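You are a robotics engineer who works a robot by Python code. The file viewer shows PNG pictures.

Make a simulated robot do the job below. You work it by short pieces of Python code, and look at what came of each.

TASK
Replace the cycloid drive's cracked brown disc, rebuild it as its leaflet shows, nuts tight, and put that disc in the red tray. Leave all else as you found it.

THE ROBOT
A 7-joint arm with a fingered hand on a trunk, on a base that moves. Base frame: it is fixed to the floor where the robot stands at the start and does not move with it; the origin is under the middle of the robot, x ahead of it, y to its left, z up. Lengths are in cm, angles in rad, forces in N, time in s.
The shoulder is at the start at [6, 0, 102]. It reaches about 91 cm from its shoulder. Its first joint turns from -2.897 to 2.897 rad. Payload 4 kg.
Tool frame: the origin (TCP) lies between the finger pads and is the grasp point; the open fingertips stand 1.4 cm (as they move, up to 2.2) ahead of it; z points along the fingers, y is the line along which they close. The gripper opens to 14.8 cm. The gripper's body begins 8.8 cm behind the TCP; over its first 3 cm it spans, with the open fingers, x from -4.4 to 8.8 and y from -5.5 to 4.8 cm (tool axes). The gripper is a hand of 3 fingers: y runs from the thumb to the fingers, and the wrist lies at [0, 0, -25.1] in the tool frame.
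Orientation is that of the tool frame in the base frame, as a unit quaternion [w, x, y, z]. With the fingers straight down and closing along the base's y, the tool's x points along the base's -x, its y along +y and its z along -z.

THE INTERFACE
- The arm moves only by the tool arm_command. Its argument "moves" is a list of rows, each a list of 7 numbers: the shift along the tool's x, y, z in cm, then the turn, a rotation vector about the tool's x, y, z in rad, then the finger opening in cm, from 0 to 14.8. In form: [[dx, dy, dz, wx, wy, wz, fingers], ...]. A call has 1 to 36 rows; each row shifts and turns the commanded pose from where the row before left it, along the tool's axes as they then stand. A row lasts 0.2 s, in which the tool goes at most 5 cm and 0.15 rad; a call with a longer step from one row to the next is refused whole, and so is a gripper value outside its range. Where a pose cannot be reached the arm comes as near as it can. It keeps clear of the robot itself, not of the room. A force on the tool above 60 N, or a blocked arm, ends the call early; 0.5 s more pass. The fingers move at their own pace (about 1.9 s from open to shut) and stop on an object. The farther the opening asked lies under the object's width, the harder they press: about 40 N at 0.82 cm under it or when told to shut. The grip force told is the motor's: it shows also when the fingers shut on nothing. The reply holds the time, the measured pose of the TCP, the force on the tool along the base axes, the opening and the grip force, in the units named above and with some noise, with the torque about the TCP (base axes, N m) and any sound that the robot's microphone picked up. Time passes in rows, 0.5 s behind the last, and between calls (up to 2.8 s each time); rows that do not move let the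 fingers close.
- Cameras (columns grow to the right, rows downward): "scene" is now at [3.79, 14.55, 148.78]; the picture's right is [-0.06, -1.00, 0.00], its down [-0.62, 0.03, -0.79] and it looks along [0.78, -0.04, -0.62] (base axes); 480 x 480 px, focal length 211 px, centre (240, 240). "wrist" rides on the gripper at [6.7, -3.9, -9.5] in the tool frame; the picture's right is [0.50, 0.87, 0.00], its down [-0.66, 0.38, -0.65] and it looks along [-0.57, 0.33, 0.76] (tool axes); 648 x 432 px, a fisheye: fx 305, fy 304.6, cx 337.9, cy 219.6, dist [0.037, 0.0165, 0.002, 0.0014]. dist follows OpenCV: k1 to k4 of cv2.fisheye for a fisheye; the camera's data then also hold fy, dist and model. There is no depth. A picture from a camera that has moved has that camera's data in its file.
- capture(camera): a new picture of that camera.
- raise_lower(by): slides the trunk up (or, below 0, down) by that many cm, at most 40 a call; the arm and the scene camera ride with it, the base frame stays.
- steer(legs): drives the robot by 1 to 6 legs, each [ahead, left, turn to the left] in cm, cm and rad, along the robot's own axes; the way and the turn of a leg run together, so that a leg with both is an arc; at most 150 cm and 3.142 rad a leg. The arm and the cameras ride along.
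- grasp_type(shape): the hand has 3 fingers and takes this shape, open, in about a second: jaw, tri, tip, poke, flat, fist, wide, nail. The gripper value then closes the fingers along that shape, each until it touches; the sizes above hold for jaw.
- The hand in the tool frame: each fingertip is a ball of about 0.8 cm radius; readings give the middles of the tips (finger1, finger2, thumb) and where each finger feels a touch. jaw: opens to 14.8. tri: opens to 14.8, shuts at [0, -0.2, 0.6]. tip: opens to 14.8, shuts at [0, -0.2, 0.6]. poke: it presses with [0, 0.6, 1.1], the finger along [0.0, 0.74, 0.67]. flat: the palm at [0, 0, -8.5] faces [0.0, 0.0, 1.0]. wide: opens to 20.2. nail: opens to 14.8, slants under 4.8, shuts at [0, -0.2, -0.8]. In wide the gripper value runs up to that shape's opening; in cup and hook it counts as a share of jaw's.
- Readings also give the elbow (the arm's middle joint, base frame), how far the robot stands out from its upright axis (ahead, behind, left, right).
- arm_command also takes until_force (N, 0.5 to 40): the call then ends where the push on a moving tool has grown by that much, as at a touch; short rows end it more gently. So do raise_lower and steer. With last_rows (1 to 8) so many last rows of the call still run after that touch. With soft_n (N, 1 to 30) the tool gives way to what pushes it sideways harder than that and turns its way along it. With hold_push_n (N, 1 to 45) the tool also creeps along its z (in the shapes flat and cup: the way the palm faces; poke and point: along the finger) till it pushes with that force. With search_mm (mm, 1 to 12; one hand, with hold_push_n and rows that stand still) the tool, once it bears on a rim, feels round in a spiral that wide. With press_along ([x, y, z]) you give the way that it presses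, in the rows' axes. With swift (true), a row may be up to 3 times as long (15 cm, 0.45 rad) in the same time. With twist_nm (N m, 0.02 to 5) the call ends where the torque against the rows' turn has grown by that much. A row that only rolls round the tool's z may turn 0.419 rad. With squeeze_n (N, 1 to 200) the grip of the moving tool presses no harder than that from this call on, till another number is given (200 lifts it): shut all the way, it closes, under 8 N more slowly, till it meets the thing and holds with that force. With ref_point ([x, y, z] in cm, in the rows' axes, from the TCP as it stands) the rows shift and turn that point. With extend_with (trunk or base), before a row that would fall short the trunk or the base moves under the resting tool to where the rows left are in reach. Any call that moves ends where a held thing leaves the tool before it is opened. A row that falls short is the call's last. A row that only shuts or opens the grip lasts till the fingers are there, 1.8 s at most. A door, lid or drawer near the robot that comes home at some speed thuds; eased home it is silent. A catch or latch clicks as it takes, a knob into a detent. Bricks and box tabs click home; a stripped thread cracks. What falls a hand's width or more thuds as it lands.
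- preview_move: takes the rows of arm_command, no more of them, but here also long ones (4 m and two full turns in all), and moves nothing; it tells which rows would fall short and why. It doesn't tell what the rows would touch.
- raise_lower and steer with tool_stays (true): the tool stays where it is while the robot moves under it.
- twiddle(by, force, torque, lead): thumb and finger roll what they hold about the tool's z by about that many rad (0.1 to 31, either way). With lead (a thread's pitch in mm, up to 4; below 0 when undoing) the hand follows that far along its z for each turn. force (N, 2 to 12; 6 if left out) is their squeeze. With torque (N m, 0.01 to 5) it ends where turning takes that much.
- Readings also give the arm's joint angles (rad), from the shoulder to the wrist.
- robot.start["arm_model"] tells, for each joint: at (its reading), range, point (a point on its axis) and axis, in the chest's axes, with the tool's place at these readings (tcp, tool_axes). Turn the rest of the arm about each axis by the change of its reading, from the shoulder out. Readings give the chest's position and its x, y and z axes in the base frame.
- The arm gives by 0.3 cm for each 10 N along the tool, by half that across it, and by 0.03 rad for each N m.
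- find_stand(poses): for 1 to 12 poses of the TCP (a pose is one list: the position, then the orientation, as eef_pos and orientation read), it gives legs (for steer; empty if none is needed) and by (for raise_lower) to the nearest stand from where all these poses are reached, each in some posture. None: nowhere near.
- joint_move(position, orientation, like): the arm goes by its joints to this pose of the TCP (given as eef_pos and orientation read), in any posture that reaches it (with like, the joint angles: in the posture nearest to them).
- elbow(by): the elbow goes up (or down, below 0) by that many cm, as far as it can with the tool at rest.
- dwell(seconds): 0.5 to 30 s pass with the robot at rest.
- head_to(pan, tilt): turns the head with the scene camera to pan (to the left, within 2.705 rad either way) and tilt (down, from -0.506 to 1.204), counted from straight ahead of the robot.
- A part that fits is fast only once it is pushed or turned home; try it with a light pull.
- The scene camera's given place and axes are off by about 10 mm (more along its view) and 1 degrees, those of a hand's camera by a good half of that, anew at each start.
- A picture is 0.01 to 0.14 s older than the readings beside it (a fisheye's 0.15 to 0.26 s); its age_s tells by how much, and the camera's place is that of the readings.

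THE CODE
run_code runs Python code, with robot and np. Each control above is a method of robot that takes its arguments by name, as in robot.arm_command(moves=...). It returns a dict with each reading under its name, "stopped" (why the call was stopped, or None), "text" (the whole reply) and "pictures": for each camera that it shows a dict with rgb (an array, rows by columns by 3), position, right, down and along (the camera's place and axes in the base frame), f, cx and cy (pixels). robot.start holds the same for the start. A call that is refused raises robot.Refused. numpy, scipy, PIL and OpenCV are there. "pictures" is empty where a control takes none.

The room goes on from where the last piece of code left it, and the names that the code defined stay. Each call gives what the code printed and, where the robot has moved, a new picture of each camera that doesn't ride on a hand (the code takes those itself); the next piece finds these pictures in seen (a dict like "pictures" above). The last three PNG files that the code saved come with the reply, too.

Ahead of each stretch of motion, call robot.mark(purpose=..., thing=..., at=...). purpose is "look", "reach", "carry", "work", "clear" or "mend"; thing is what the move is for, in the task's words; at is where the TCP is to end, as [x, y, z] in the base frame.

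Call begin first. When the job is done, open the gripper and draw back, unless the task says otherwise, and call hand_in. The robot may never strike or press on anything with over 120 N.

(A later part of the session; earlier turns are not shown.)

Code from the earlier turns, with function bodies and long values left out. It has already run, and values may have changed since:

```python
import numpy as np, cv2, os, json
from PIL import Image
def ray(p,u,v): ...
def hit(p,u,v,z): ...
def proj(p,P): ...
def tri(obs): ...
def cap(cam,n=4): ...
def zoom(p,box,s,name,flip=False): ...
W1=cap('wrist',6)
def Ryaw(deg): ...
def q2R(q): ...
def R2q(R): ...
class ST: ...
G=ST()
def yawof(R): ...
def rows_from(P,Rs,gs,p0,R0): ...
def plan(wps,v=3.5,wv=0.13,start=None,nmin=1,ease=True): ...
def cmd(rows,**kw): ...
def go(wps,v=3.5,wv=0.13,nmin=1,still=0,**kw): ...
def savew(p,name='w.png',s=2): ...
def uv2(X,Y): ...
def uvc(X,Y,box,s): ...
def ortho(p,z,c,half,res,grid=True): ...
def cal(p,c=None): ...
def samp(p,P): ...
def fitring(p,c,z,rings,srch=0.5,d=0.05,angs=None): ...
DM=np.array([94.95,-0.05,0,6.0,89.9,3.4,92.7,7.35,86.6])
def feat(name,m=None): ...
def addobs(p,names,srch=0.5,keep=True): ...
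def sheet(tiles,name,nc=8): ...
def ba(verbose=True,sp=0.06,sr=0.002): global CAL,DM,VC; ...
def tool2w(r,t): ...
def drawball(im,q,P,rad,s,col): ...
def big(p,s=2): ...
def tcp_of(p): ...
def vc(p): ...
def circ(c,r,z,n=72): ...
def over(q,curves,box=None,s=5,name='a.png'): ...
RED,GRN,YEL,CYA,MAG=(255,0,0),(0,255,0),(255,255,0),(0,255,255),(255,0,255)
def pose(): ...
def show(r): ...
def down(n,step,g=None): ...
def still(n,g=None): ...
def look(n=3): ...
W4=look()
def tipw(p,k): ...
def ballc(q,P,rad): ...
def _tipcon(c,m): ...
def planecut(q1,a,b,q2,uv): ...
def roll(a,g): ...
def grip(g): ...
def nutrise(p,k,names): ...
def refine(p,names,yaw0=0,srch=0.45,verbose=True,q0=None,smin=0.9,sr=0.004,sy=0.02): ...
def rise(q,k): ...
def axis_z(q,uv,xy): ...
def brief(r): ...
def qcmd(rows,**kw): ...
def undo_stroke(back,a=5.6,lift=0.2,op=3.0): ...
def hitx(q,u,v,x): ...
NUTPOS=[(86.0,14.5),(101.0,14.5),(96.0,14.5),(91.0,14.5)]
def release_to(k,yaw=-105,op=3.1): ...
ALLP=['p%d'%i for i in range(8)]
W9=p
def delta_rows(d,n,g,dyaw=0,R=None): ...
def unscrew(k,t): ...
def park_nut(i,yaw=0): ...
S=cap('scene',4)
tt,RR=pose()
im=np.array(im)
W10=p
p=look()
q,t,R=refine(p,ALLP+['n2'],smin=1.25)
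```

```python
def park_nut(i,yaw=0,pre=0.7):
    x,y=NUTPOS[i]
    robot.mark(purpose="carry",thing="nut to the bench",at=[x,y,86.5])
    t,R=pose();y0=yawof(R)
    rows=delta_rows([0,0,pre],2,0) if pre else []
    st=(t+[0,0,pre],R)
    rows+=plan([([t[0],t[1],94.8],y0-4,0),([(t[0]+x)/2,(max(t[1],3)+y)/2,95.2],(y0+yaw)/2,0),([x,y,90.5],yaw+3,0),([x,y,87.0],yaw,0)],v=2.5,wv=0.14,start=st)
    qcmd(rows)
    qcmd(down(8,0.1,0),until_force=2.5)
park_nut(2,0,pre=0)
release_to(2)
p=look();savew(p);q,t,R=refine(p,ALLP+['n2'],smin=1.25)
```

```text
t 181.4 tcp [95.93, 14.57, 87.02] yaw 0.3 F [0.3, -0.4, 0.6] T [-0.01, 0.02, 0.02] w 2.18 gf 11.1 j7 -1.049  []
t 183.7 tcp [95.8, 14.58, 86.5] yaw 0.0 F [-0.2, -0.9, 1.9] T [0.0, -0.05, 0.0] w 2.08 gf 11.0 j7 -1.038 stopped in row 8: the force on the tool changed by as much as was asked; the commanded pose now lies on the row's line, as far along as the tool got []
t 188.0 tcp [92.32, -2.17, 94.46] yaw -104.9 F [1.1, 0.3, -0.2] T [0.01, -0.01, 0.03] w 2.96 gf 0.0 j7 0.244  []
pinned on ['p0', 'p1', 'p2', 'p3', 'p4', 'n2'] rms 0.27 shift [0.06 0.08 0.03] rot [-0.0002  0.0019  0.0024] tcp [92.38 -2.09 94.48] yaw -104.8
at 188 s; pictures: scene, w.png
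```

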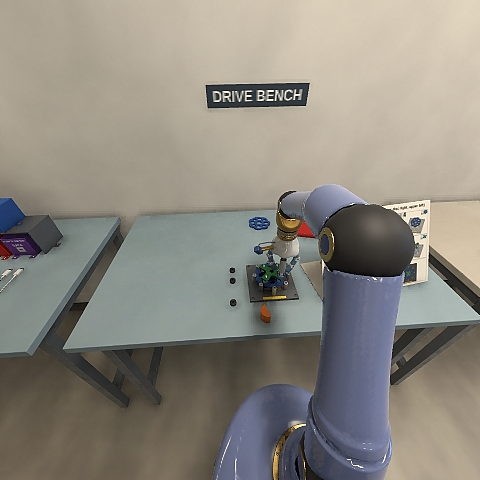

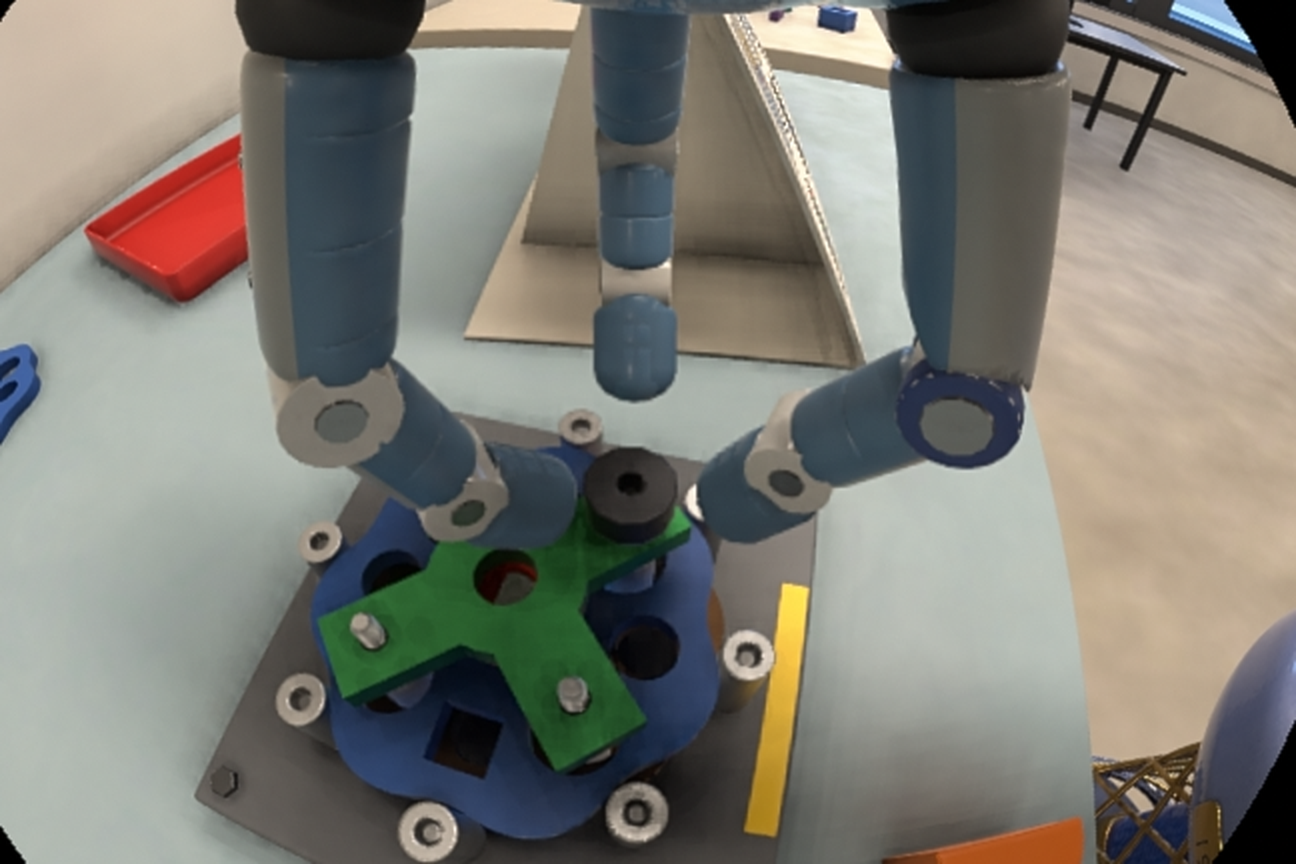

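```python
W11=p
unscrew(2,t)
r=qcmd(down(5,-0.14,0),until_force=3.5)
p=look();savew(p);q,t,R=refine(p,ALLP,smin=1.25);rise(q,2)
```

```text
t 192.2 tcp [92.55, -2.11, 92.59] yaw 75.6 F [-4.4, 0.9, 0.2] T [0.0, 0.03, -0.04] w 1.65 gf 16.1 j7 -2.623  []
t 201.3 tcp [92.56, -2.18, 92.68] yaw 75.5 F [-0.7, -1.1, 0.7] T [-0.02, 0.02, -0.02] w 1.65 gf 16.2 j7 -2.632  []
t 209.9 tcp [92.52, -2.21, 92.66] yaw 75.2 F [-0.6, -2.0, 0.8] T [0.02, 0.0, -0.04] w 1.68 gf 15.6 j7 -2.62  []
t 218.8 tcp [92.42, -2.23, 92.74] yaw 75.2 F [-0.5, -0.2, -0.2] T [0.01, 0.01, 0.01] w 1.83 gf 11.6 j7 -2.623  []
t 227.7 tcp [92.51, -2.21, 93.03] yaw 75.5 F [-0.53, -3.06, -0.24] T [0.02, -0.01, -0.03] w 1.82 gf 16.0 j7 -2.639  []
turns 4.141848239023484
t 229.1 tcp [92.59, -2.07, 93.59] yaw 75.2 F [-0.3, 0.3, -0.1] T [-0.02, 0.0, -0.02] w 1.82 gf 11.6 j7 -2.637  []
pinned on ['p0', 'p2', 'p5', 'p6', 'p7'] rms 0.25 shift [ 0.02 -0.09  0.03] rot [ 0.0016 -0.0009 -0.0002] tcp [92.6  -2.16 93.62] yaw 75.2
nut 2 rise 0.02 side [0.4 0.1]
at 229 s; pictures: scene, w.png
```

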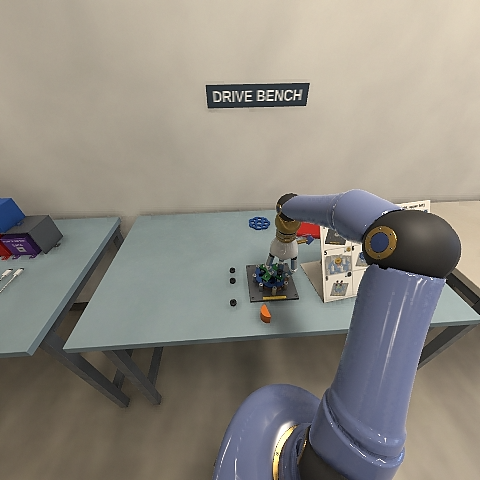

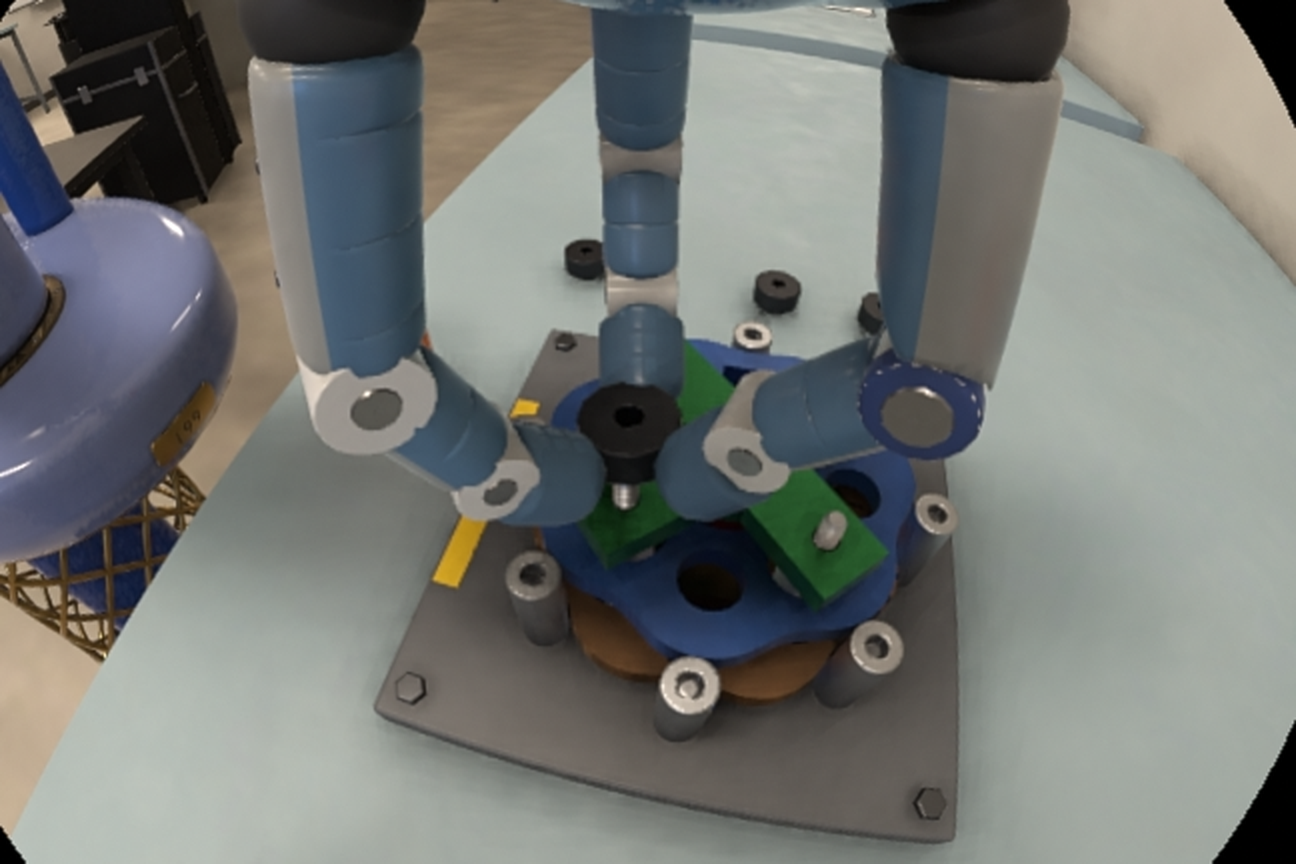

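```python
W12=p;q12=q
park_nut(3,0,pre=0)
q9=vc(W9);q10,_,_=refine(W10,ALLP+['n2','n3'],smin=1.25);q11,_,_=refine(W11,ALLP+['n2'],smin=1.25)
def D2(u,v,z=None):
    c,s=np.cos(DM[2]),np.sin(DM[2]);u=np.asarray(u,float);v=np.asarray(v,float)
    return np.stack([DM[0]+c*u-s*v,DM[1]+s*u+c*v,np.broadcast_to(z,u.shape)],-1)
def cross_pts(L=4.8,w=1.05,a=2.1):
    pts=[]
    for k in range(4):
        th=np.pi/4+k*np.pi/2;e=np.array([np.cos(th),np.sin(th)]);n=np.array([-e[1],e[0]])
        s=a*2**.5-w
        pts+=[e*s-n*w,e*L-n*w,e*L+n*w,e*s+n*w]
    pts=np.array(pts+pts[:1]);return np.vstack([np.linspace(pts[i],pts[i+1],8) for i in range(len(pts)-1)])
cp=cross_pts()
for q_,nm in((q9,'a.png'),(q11,'b.png')):
    over(q_,[(D2(*cp.T,91.05),YEL),(D2(*cp.T,90.45),RED)]+[(circ(feat('n%d'%k),0.22,91.65),CYA) for k in range(4)],s=6,name=nm)
```

```text
t 232.2 tcp [91.08, 14.31, 87.25] yaw 0.1 F [0.0, 0.9, -0.1] T [0.0, -0.03, -0.02] w 1.81 gf 10.9 j7 -1.047  []
t 234.6 tcp [90.98, 14.54, 86.57] yaw -0.1 F [-0.2, 0.3, 0.7] T [0.02, -0.03, -0.04] w 1.83 gf 13.9 j7 -1.03 stopped in row 8: the force on the tool changed by as much as was asked; the commanded pose now lies on the row's line, as far along as the tool got []
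pinned on ['p0', 'p1', 'p4', 'n2', 'n3'] rms 0.45 shift [0.01 0.21 0.02] rot [-0.0008  0.0058 -0.0033] tcp [97.34 -2.03 94.59] yaw -105.2
pinned on ['p0', 'p1', 'p2', 'p3', 'p4', 'n2'] rms 0.27 shift [0.06 0.08 0.03] rot [-0.0002  0.0019  0.0024] tcp [92.38 -2.09 94.48] yaw -104.8
at 235 s; pictures: scene, a.png, b.png
```

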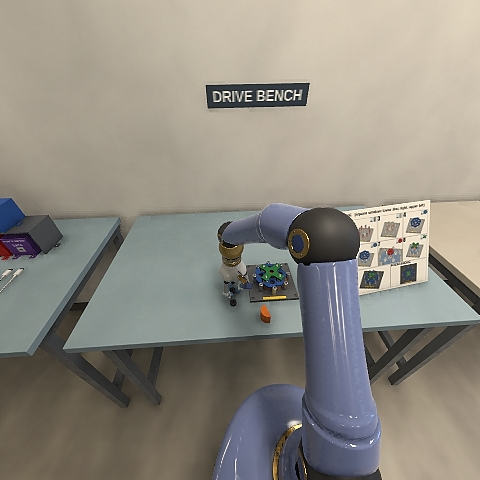

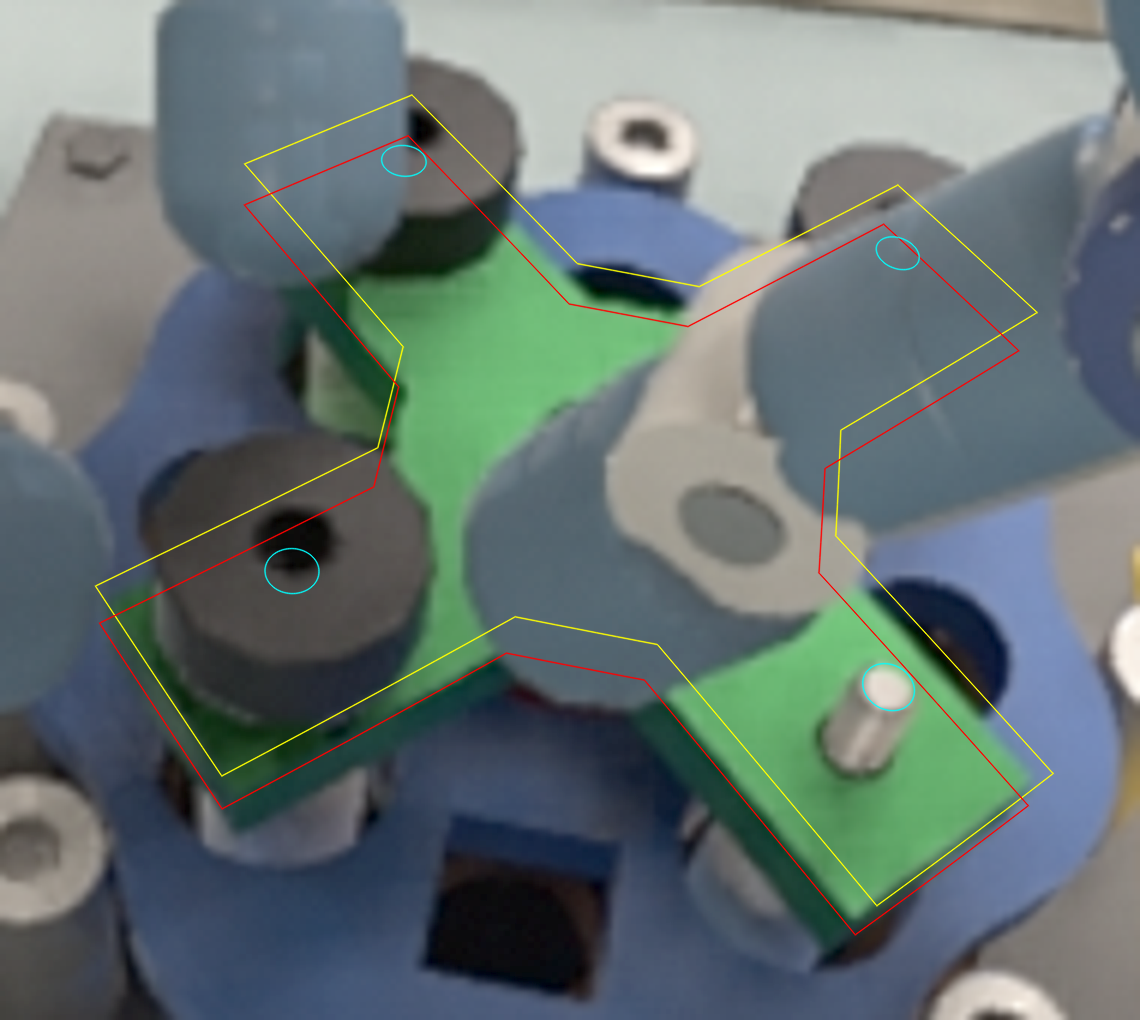

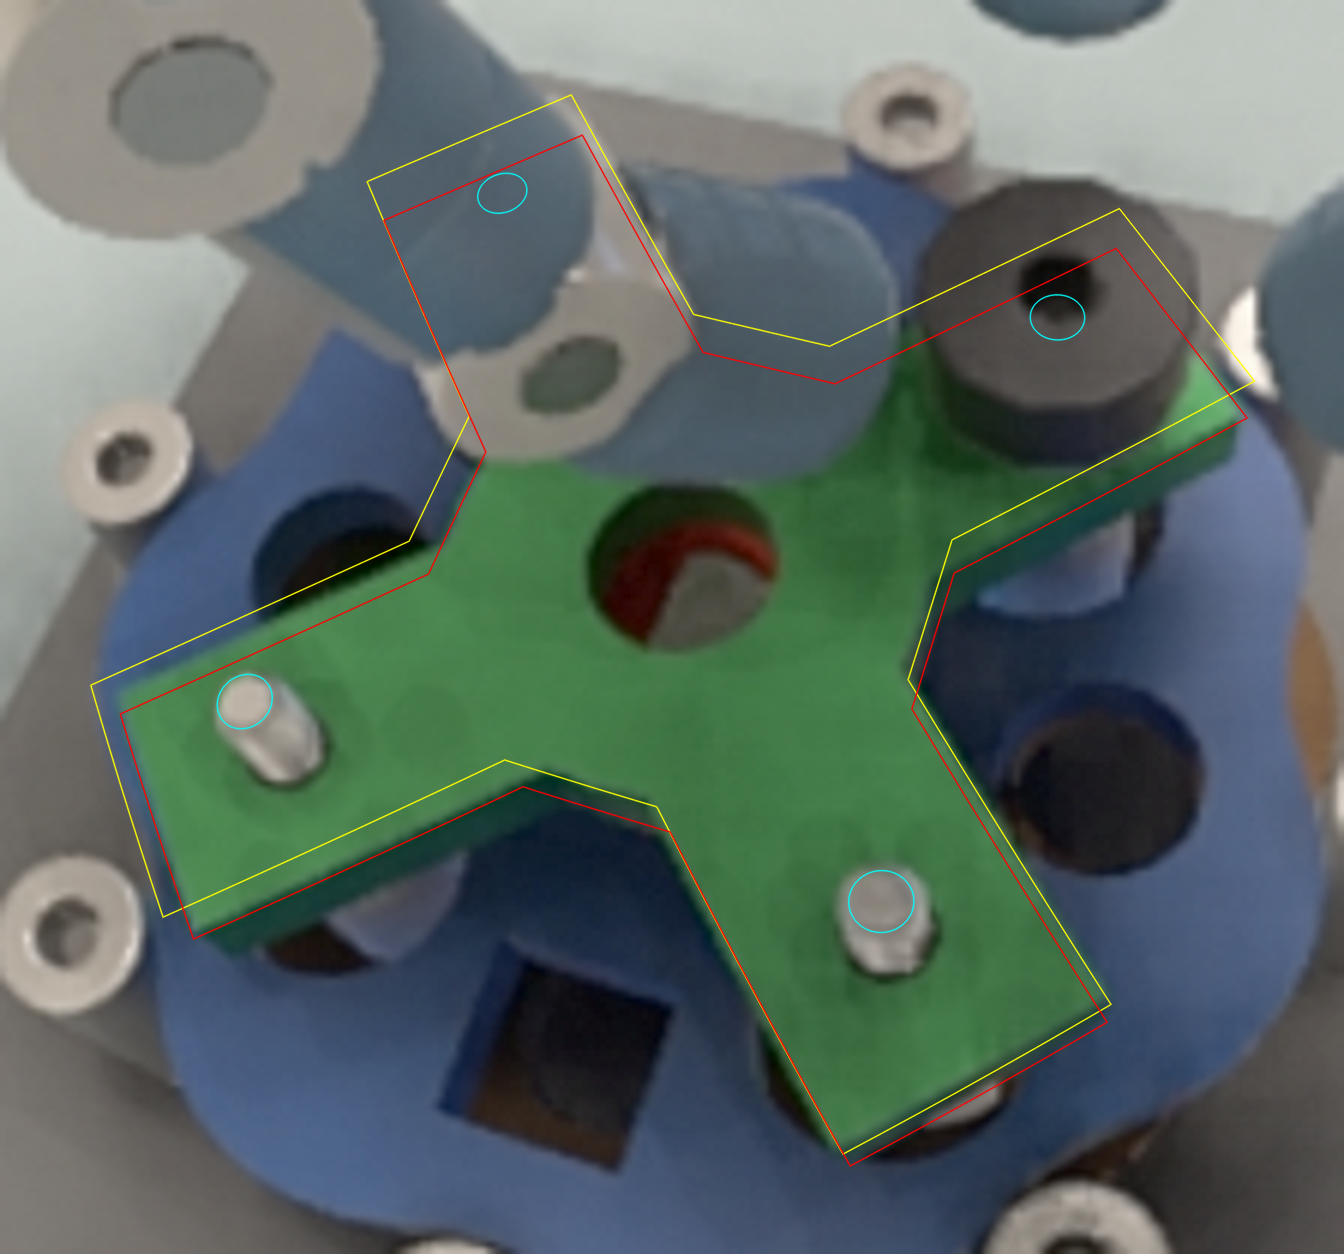

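```python
cv=[(D2(*cp.T,91.05),YEL),(D2(*cp.T,90.45),RED)]+[(circ(feat('n%d'%k),0.22,91.65),CYA) for k in range(4)]
_,b9=over(q9,cv,s=6,name=None);_,b11=over(q11,cv,s=6,name=None)
def uvb(X,Y,box,s): return 647.5-box[0]-(X+.5)/s,431.5-box[1]-(Y+.5)/s
def toD(P):
    c,s=np.cos(DM[2]),np.sin(DM[2]);d=np.asarray(P)[...,:2]-DM[:2];return np.round(np.stack([c*d[...,0]+s*d[...,1],-s*d[...,0]+c*d[...,1],np.asarray(P)[...,2]],-1),2)
for nm,a,b in [('c1',(1030,778),(1098,1003)),('c2',(853,918),(838,1152)),('c0',(226,795),(195,928)),('c0b',(237,832),(235,957)),('studbase',(857,740),(888,935)),('studtop',(886,686),(880,900)),
   ('w1',(452,815),(508,940)),('w2',(620,843),(675,1005)),('w3',(590,1000),(620,1170)),('w4',(420,965),(440,1108))]:
    P,e=tri([(q9,*uvb(*a,b9,6)),(q11,*uvb(*b,b11,6))]);print(nm,toD(P),e)
p=look();savew(p)
zoom(W12,(648-420,432-180,648-260,432-100),8,'a.png',True)
zoom(W4,(648-430,432-290,648-210,432-130),6,'b.png',True)
```

```text
c1 [-4.04  2.6  90.79] [array([-0.2, -0.2]), array([0.2, 0.3])]
c2 [-2.57  4.09 90.65] [array([0., 0.]), array([-0., -0.])]
c0 [ 2.63  4.06 90.54] [array([-0.1, -0.1]), array([0.1, 0.1])]
c0b [ 2.53  4.08 89.91] [array([-0.1, -0.2]), array([0.1, 0.2])]
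studbase [-2.48  2.49 90.75] [array([-0., -0.]), array([0., 0.])]
studtop [-2.47  2.47 91.63] [array([-0., -0.]), array([0. , 0.1])]
w1 [ 0.77  3.03 88.97] [array([-0.1, -0.2]), array([0.1, 0.2])]
w2 [-0.78  3.13 89.24] [array([-0.5, -0.8]), array([0.5, 0.9])]
w3 [-0.75  4.53 88.94] [array([-0.2, -0.3]), array([0.2, 0.4])]
w4 [ 0.77  4.55 89.02] [array([-0.1, -0.1]), array([0.1, 0.2])]
at 235 s; pictures: w.png, a.png, b.png
```

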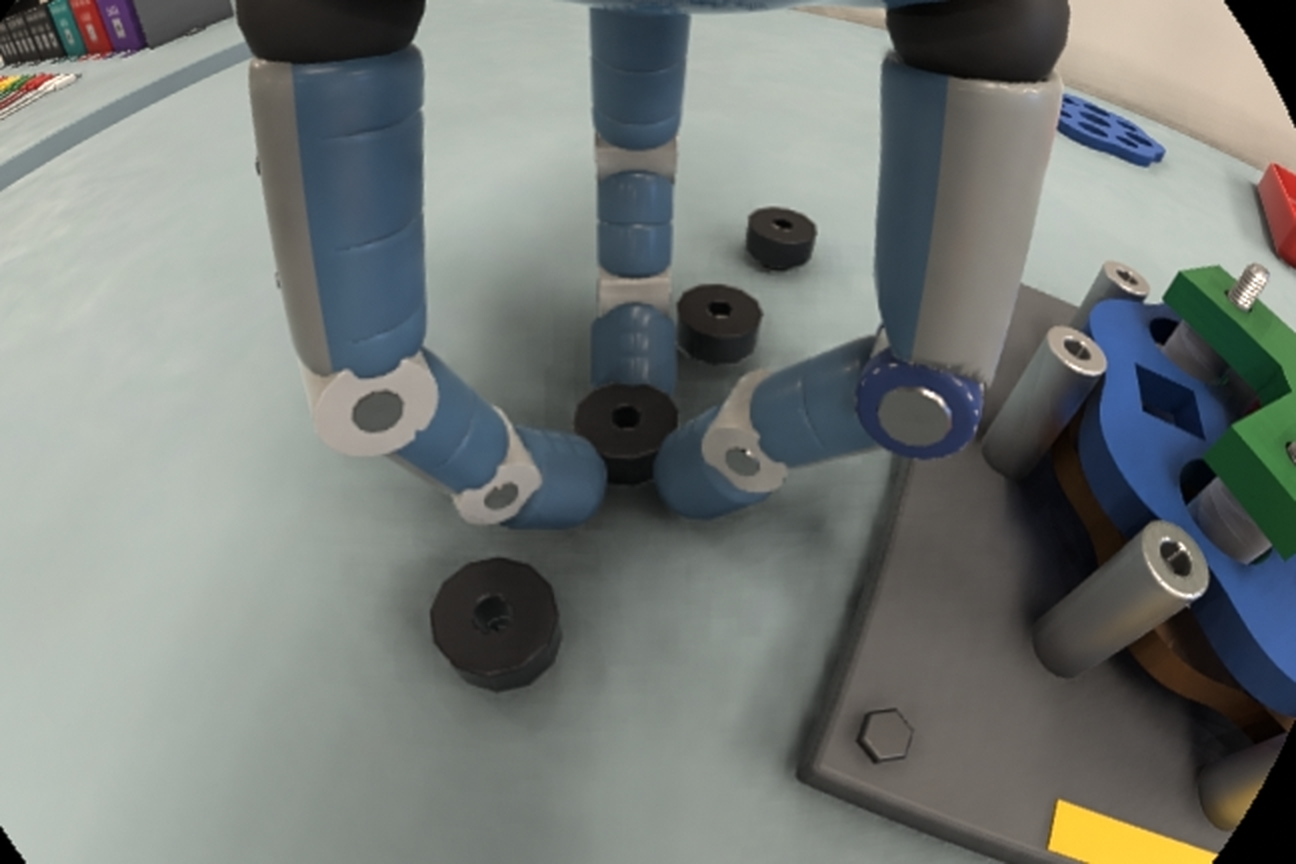

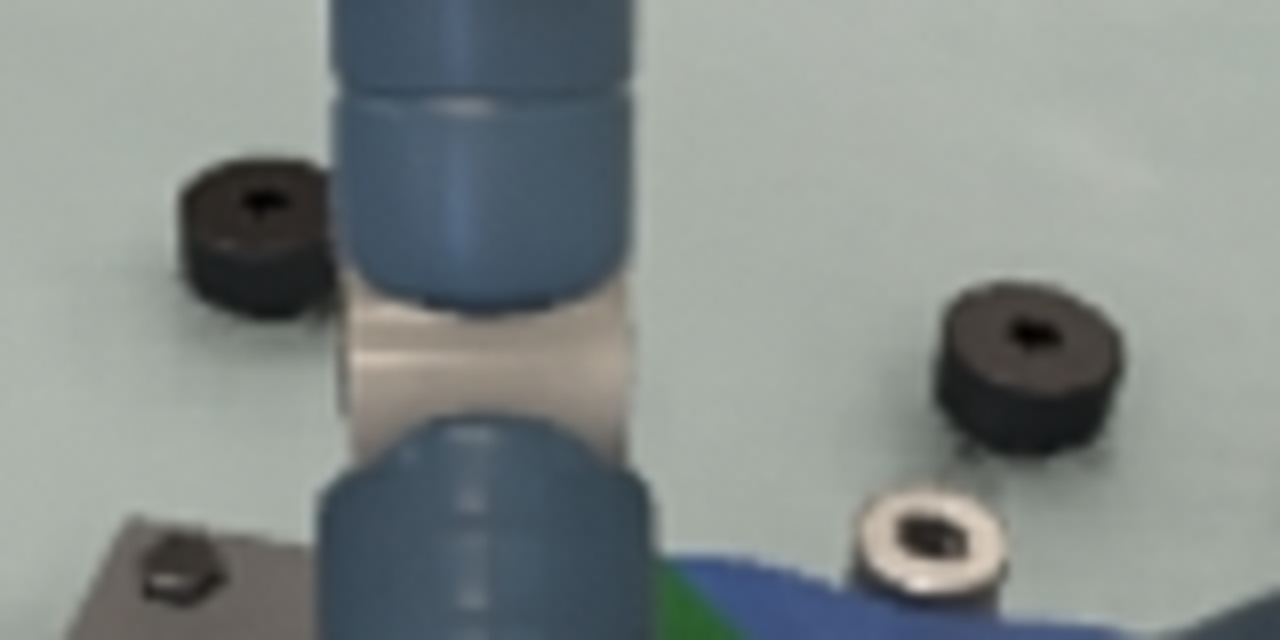

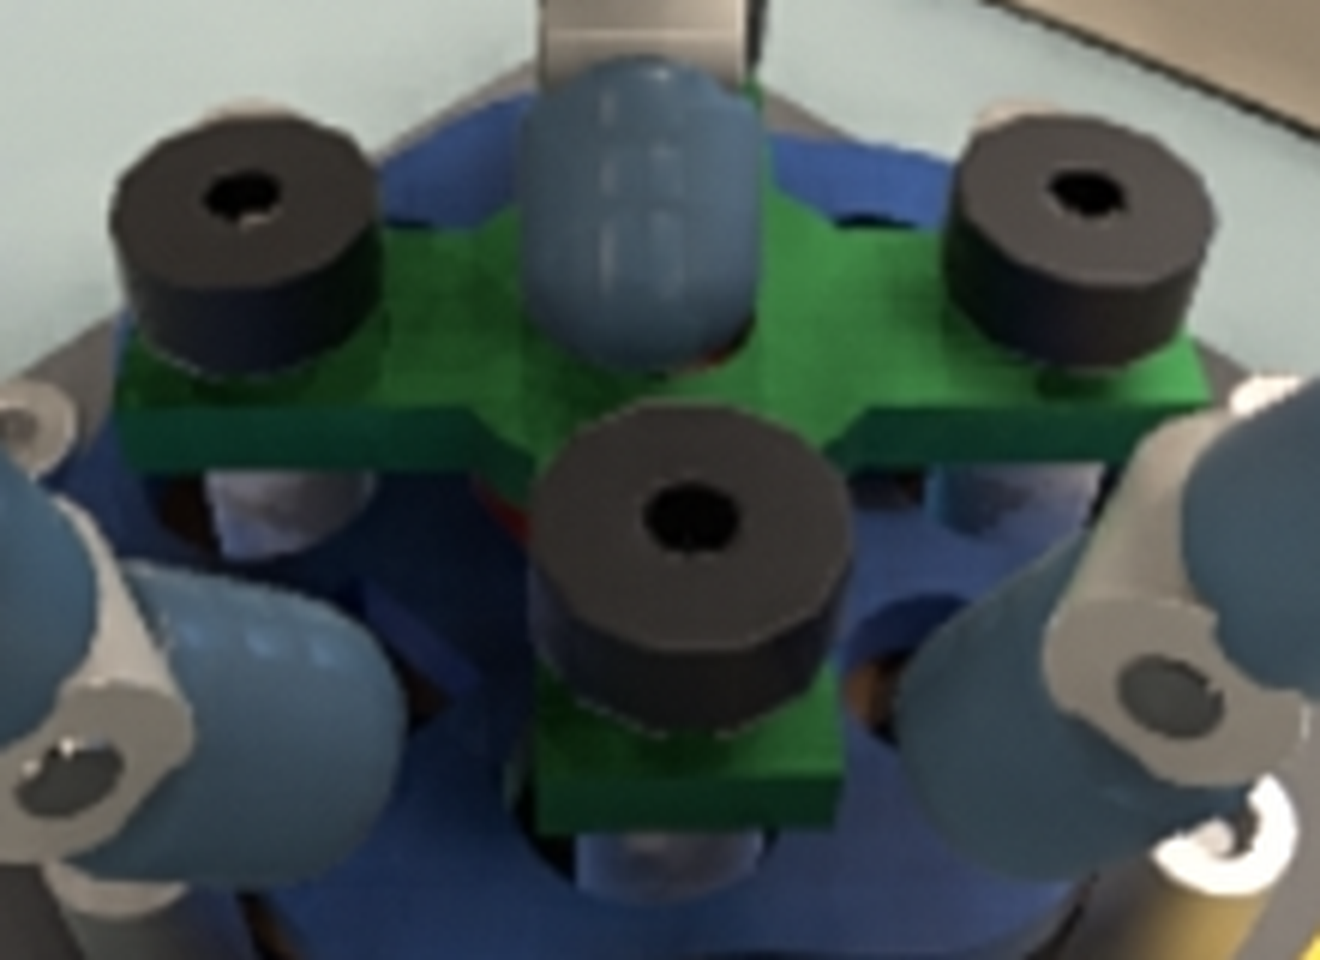

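```python
addobs(W10,['p0','p1','p4','n2','n3']);addobs(W11,['p0','p1','p2','p3','p4','n2']);addobs(W12,['p0','p2','p5','p6','p7'])
EXTRA=[_tipcon,lambda c,m:np.array([(m[6]-92.28)/0.06,(m[3]-6.2)/0.01,(m[5]-3.5)/0.01])]; ba()
def disc_outline(e=0.3,R=6.2,r=0.76,n=280):
    t=np.linspace(0,2*np.pi,n)
    x=R*np.cos(t)-e*np.cos(8*t);y=R*np.sin(t)-e*np.sin(8*t)
    dx=-R*np.sin(t)+8*e*np.sin(8*t);dy=R*np.cos(t)-8*e*np.cos(8*t);L=np.hypot(dx,dy)
    return np.c_[x-r*dy/L,y+r*dx/L]   # valley (and the square window) along +x
def c2(c,r,n=48): t=np.linspace(0,2*np.pi,n);return np.c_[c[0]+r*np.cos(t),c[1]+r*np.sin(t)]
def poly(pts,n=8): pts=np.array(list(pts)+[pts[0]],float);return np.vstack([np.linspace(pts[i],pts[i+1],n) for i in range(len(pts)-1)])
def disc_curves(rh=1.06,rw=0.8,rc=1.35,sq=0.76):
    cs=[disc_outline(),c2((0,0),rc)]
    cs+=[c2(3.5*np.array([np.cos(a),np.sin(a)]),rh) for a in np.pi/4+np.arange(4)*np.pi/2]
    cs+=[c2(3.5*np.array([np.cos(a),np.sin(a)]),rw) for a in np.arange(1,4)*np.pi/2]
    cs+=[poly([(3.5-sq,-sq),(3.5+sq,-sq),(3.5+sq,sq),(3.5-sq,sq)])]
    return cs
def place(C,x,y,a,z):
    c,s=np.cos(a),np.sin(a);return np.c_[x+c*C[:,0]-s*C[:,1],y+s*C[:,0]+c*C[:,1],np.full(len(C),z)]
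UP=lambda:(*D2(0,0.3,0)[:2],DM[2]+np.pi/2);LO=lambda:(*D2(0,-0.3,0)[:2],DM[2]-np.pi/2)
for p_,nm in((W12,'a.png'),(W11,'b.png')):
    cv=[(place(C,*UP(),89.2),YEL) for C in disc_curves()]+[(place(disc_outline(),*UP(),88.4),RED),(place(disc_outline(),*LO(),87.4),CYA),(place(disc_outline(),*LO(),86.6),MAG)]
    cv+=[(circ(feat('p%d'%k),0.7,86.0),GRN) for k in range(8)]
    over(vc(p_),cv,s=5,name=nm)
```

```text
p0 [ 0.01 -0.18] 1.72; p1 [-0.01 -0.19] 1.64; p4 [ 0.08 -0.15] 1.55; n2 [ 0.02 -0.22] 1.41; n3 [-0.  -0.2] 1.45; 
p0 [-0.06 -0.09] 1.48; p1 [-0.02 -0.09] 1.66; p2 [-0.04 -0.08] 1.32; p3 [-0.04 -0.07] 1.88; p4 [-0.04 -0.04] 1.58; n2 [-0.06 -0.06] 1.7; 
p0 [-0.05  0.05] 1.57; p2 [-0.01  0.02] 1.69; p5 [-0.04  0.06] 1.58; p6 [-0.02  0.09] 1.34; p7 [-0.03  0.06] 1.71; 
CAL [ 0.0038 -0.0051 -0.0029  0.4045 -0.284  -0.4502] 
 sd [0.0018 0.0019 0.002  0.0344 0.0482 0.052 ]
DM [9.4866e+01 3.4800e-01 1.3000e-02 6.1960e+00 8.9399e+01 3.5090e+00
 9.2286e+01 7.3500e+00 8.6600e+01] 
 sd [0.027 0.029 0.003 0.009 0.054 0.007 0.052]
rms px 0.27813718278057864
[[-0.01, 0.0, 0.0], [0.1, -0.02, -0.05], [-0.08, 0.05, 0.05], [0.03, 0.1, -0.02], [-0.09, -0.0, 0.03], [-0.05, -0.07, 0.09], [-0.02, 0.02, 0.02], [0.02, -0.07, -0.1], [0.03, 0.0, -0.02], [0.01, -0.01, -0.02]]
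at 235 s; pictures: a.png, b.png
```

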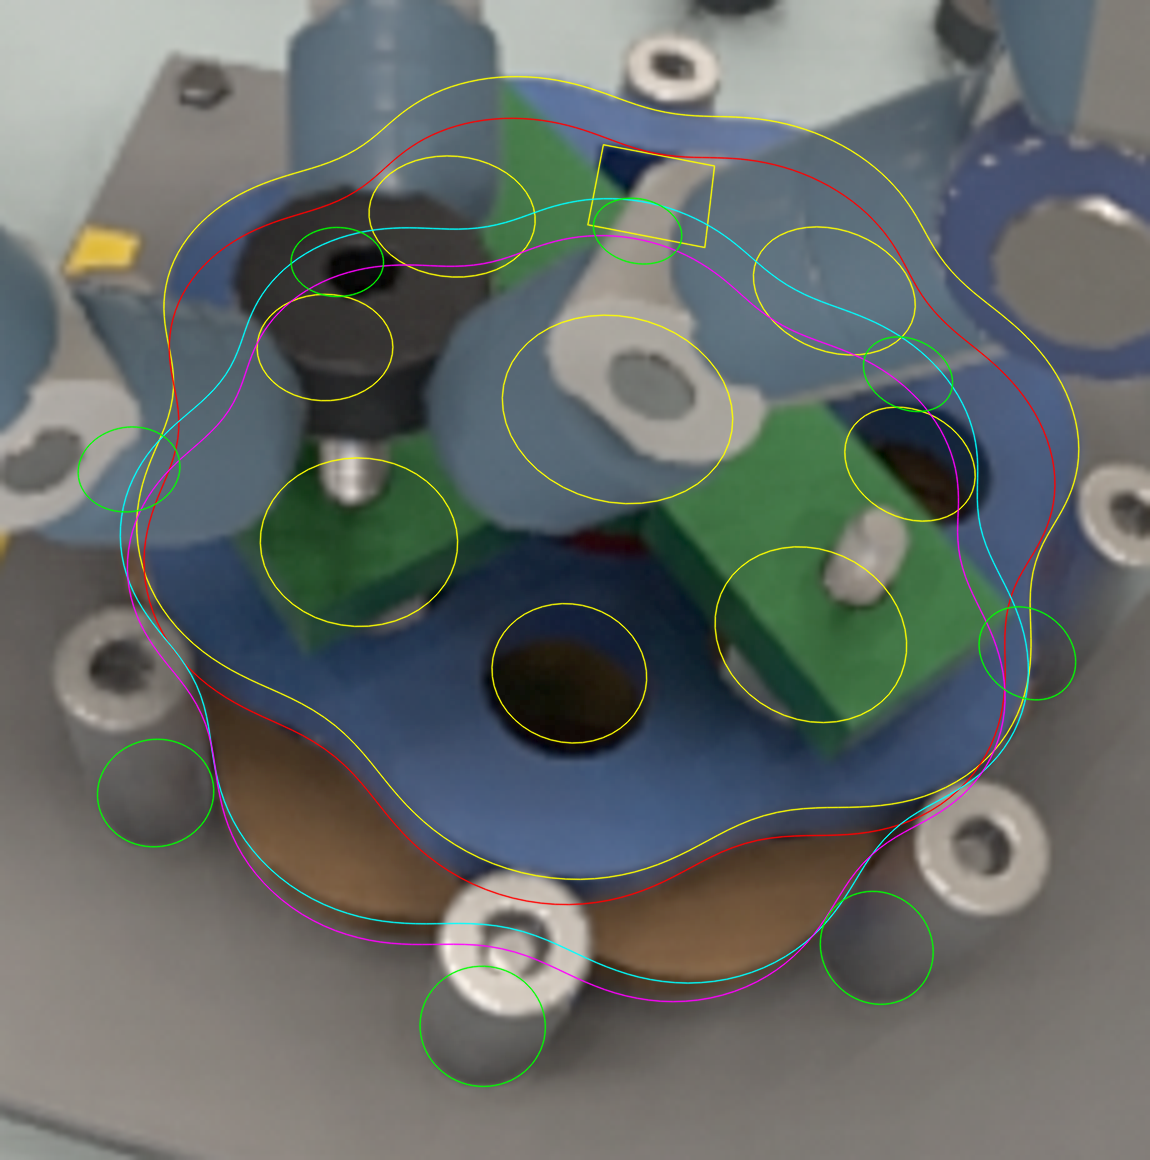

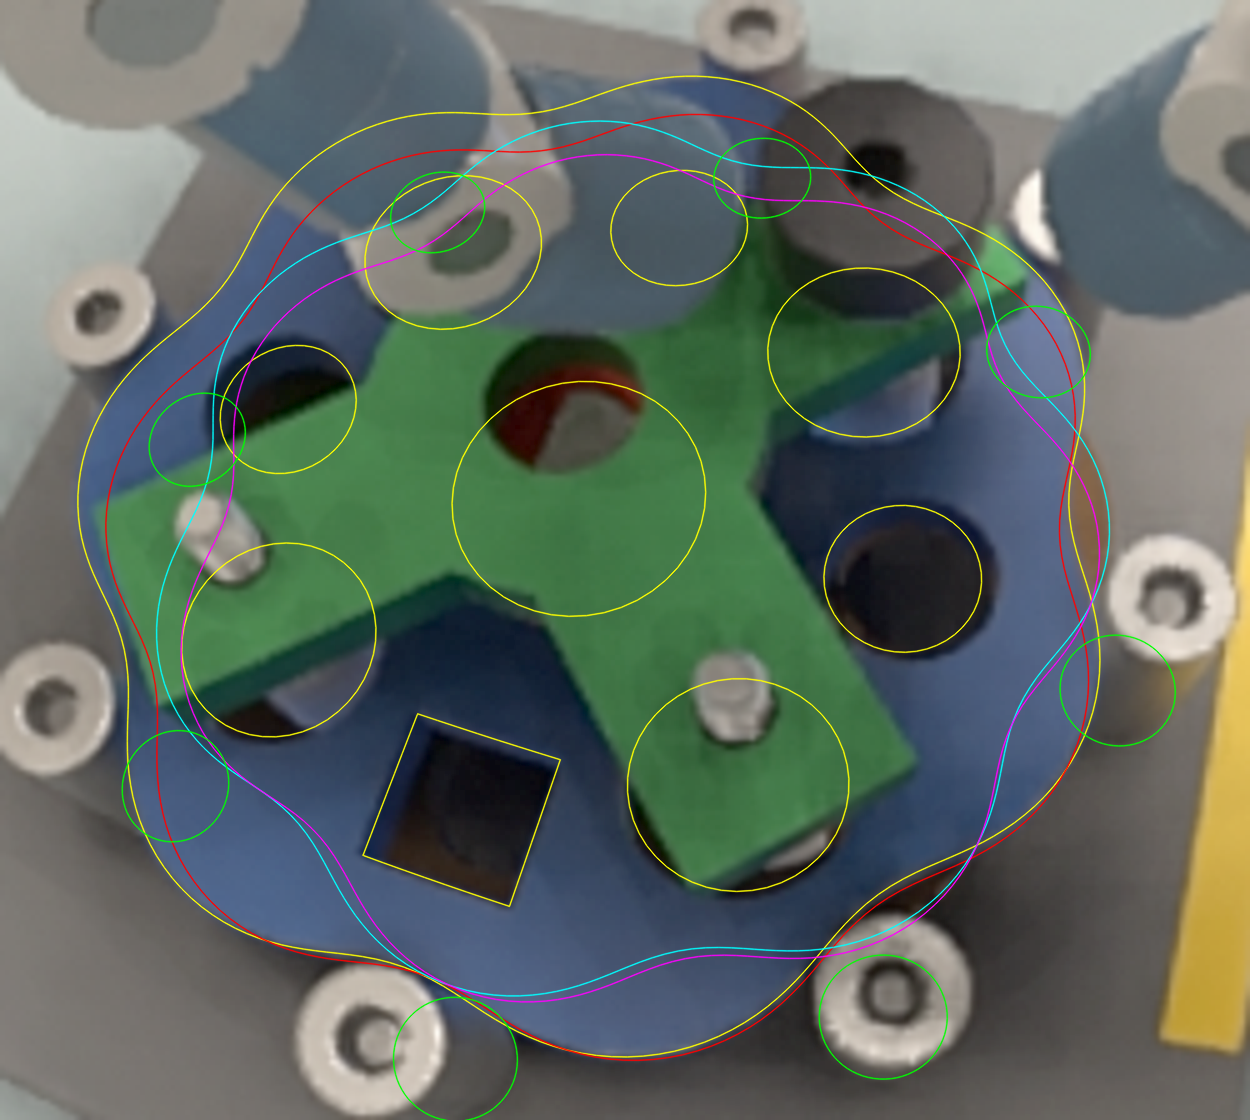

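```python
GC=D2(-1.63,0,91.35);YD=np.degrees(DM[2])
robot.mark(purpose="reach",thing="green cross",at=GC.tolist())
t,R=pose();G.grip=3.1
rows=grip(3.1)+plan([([t[0],t[1],89.5],-3,3.1),([t[0]+.4,t[1]-2.5,95],-10,7),([GC[0],GC[1]+3,96.8],-24,9),([GC[0],GC[1],95.0],-30+YD,9)],v=2.5)+still(2,9)
qcmd(rows)
W13=p=look();savew(p);q,t,R=refine(p,ALLP,smin=1.25);print(GC,G.r['fingertips'])
```

```text
t 238.2 tcp [93.12, 0.08, 94.87] yaw -29.2 F [0.24, 0.0, 0.18] T [0.02, 0.02, 0.02] w 9.0 gf 0.1 j7 -0.934  []
pinned on ['p2', 'p3', 'p4', 'p5', 'p6'] rms 0.29 shift [ 0.03  0.23 -0.04] rot [-0.0003  0.0006 -0.0011] tcp [93.14  0.31 94.82] yaw -29.2
[93.23582039  0.32672395 91.35      ] [[4.52, 2.63, 0.58], [-4.54, 2.69, 0.59], [-0.04, -5.28, 0.55]]
at 238 s; pictures: scene, w.png
```

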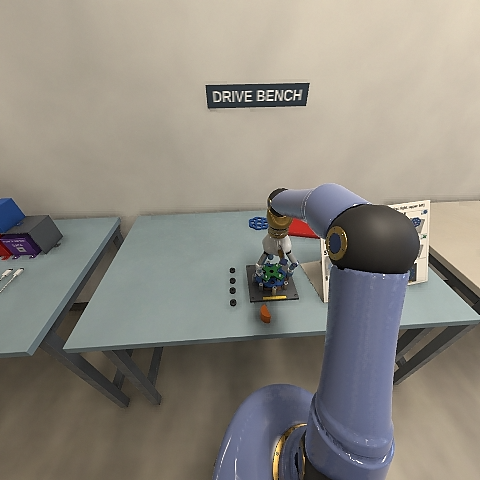

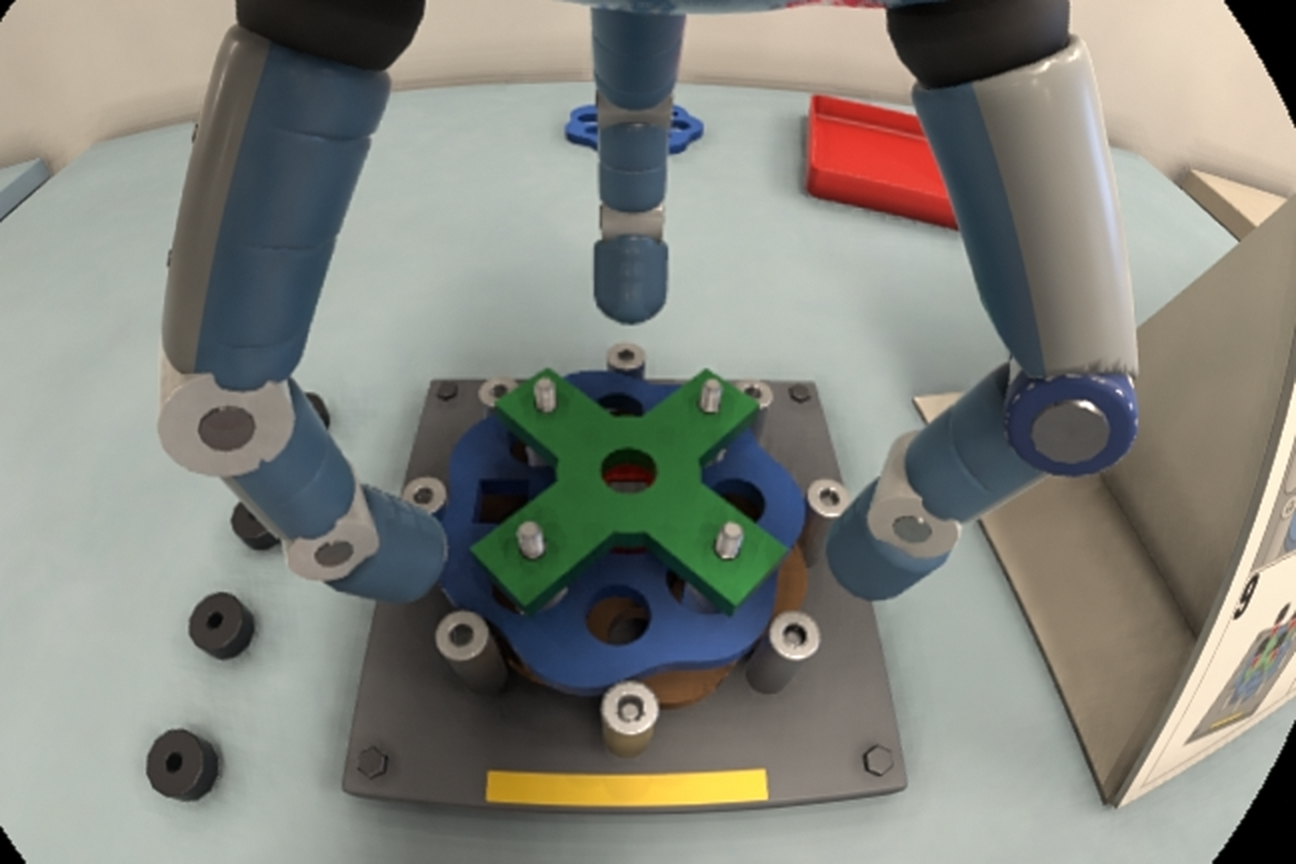

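```python
d=GC-t
rows=delta_rows([d[0],d[1],d[2]*0.3],1,9)+delta_rows([0,0,d[2]*0.55],2,9)+delta_rows([0,0,d[2]*0.15],1,9)+still(1,9)+grip(0)+still(2,0)
cmd(rows,squeeze_n=14)
W14=p=look();savew(p);q14,t14,R14=refine(p,ALLP,smin=1.25)
robot.mark(purpose="carry",thing="green cross to the bench",at=[98.5,25,86.5])
cmd(down(8,-0.2,0)+still(1,0),until_force=6)
W15=p=look();savew(p,'a.png');q15,t15,R15=refine(p,ALLP,smin=1.25)
```

```text
t 241.1 tcp [93.21, 0.31, 91.5] (read [93.43, 0.33, 91.52] ) yaw -29.2 tilt(-0.001,-0.006) F [-0.9, -0.6, 0.7] T [0.01, -0.02, -0.09] w 6.38 gf 13.8 stop None
    tips [[3.38, 2.05, 0.47], [-3.5, 1.95, 0.48], [0.0, -3.93, 0.61]]
    mean force: [-0.31, -0.04, 0.12]
    touch: [[3.12, 1.94, 0.46], [-3.21, 1.79, 0.51], [-0.09, -3.69, 0.61]]
pinned on ['p2', 'p4', 'p5'] rms 0.40 shift [ 0.03  0.06 -0.03] rot [-0.0013 -0.0007 -0.0009] tcp [93.24  0.37 91.46] yaw -29.2
t 243.0 tcp [93.37, 0.14, 93.12] (read [93.6, 0.28, 93.12] ) yaw -29.3 tilt(-0.002,-0.006) F [-3.3, 1.2, -1.3] T [0.03, 0.08, 0.0] w 6.39 gf 14.0 stop None
    tips [[3.58, 2.02, 0.55], [-3.49, 2.03, 0.63], [-0.05, -3.99, 0.48]]
    touch: [[3.16, 1.92, 0.59], [-3.27, 1.83, 0.47], [-0.1, -3.56, 0.51]]
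pinned on ['p3', 'p4', 'p5'] rms 0.33 shift [-0.05  0.16 -0.2 ] rot [-0.0004  0.0003  0.    ] tcp [93.33  0.3  92.93] yaw -29.3
at 243 s; pictures: scene, w.png, a.png
```

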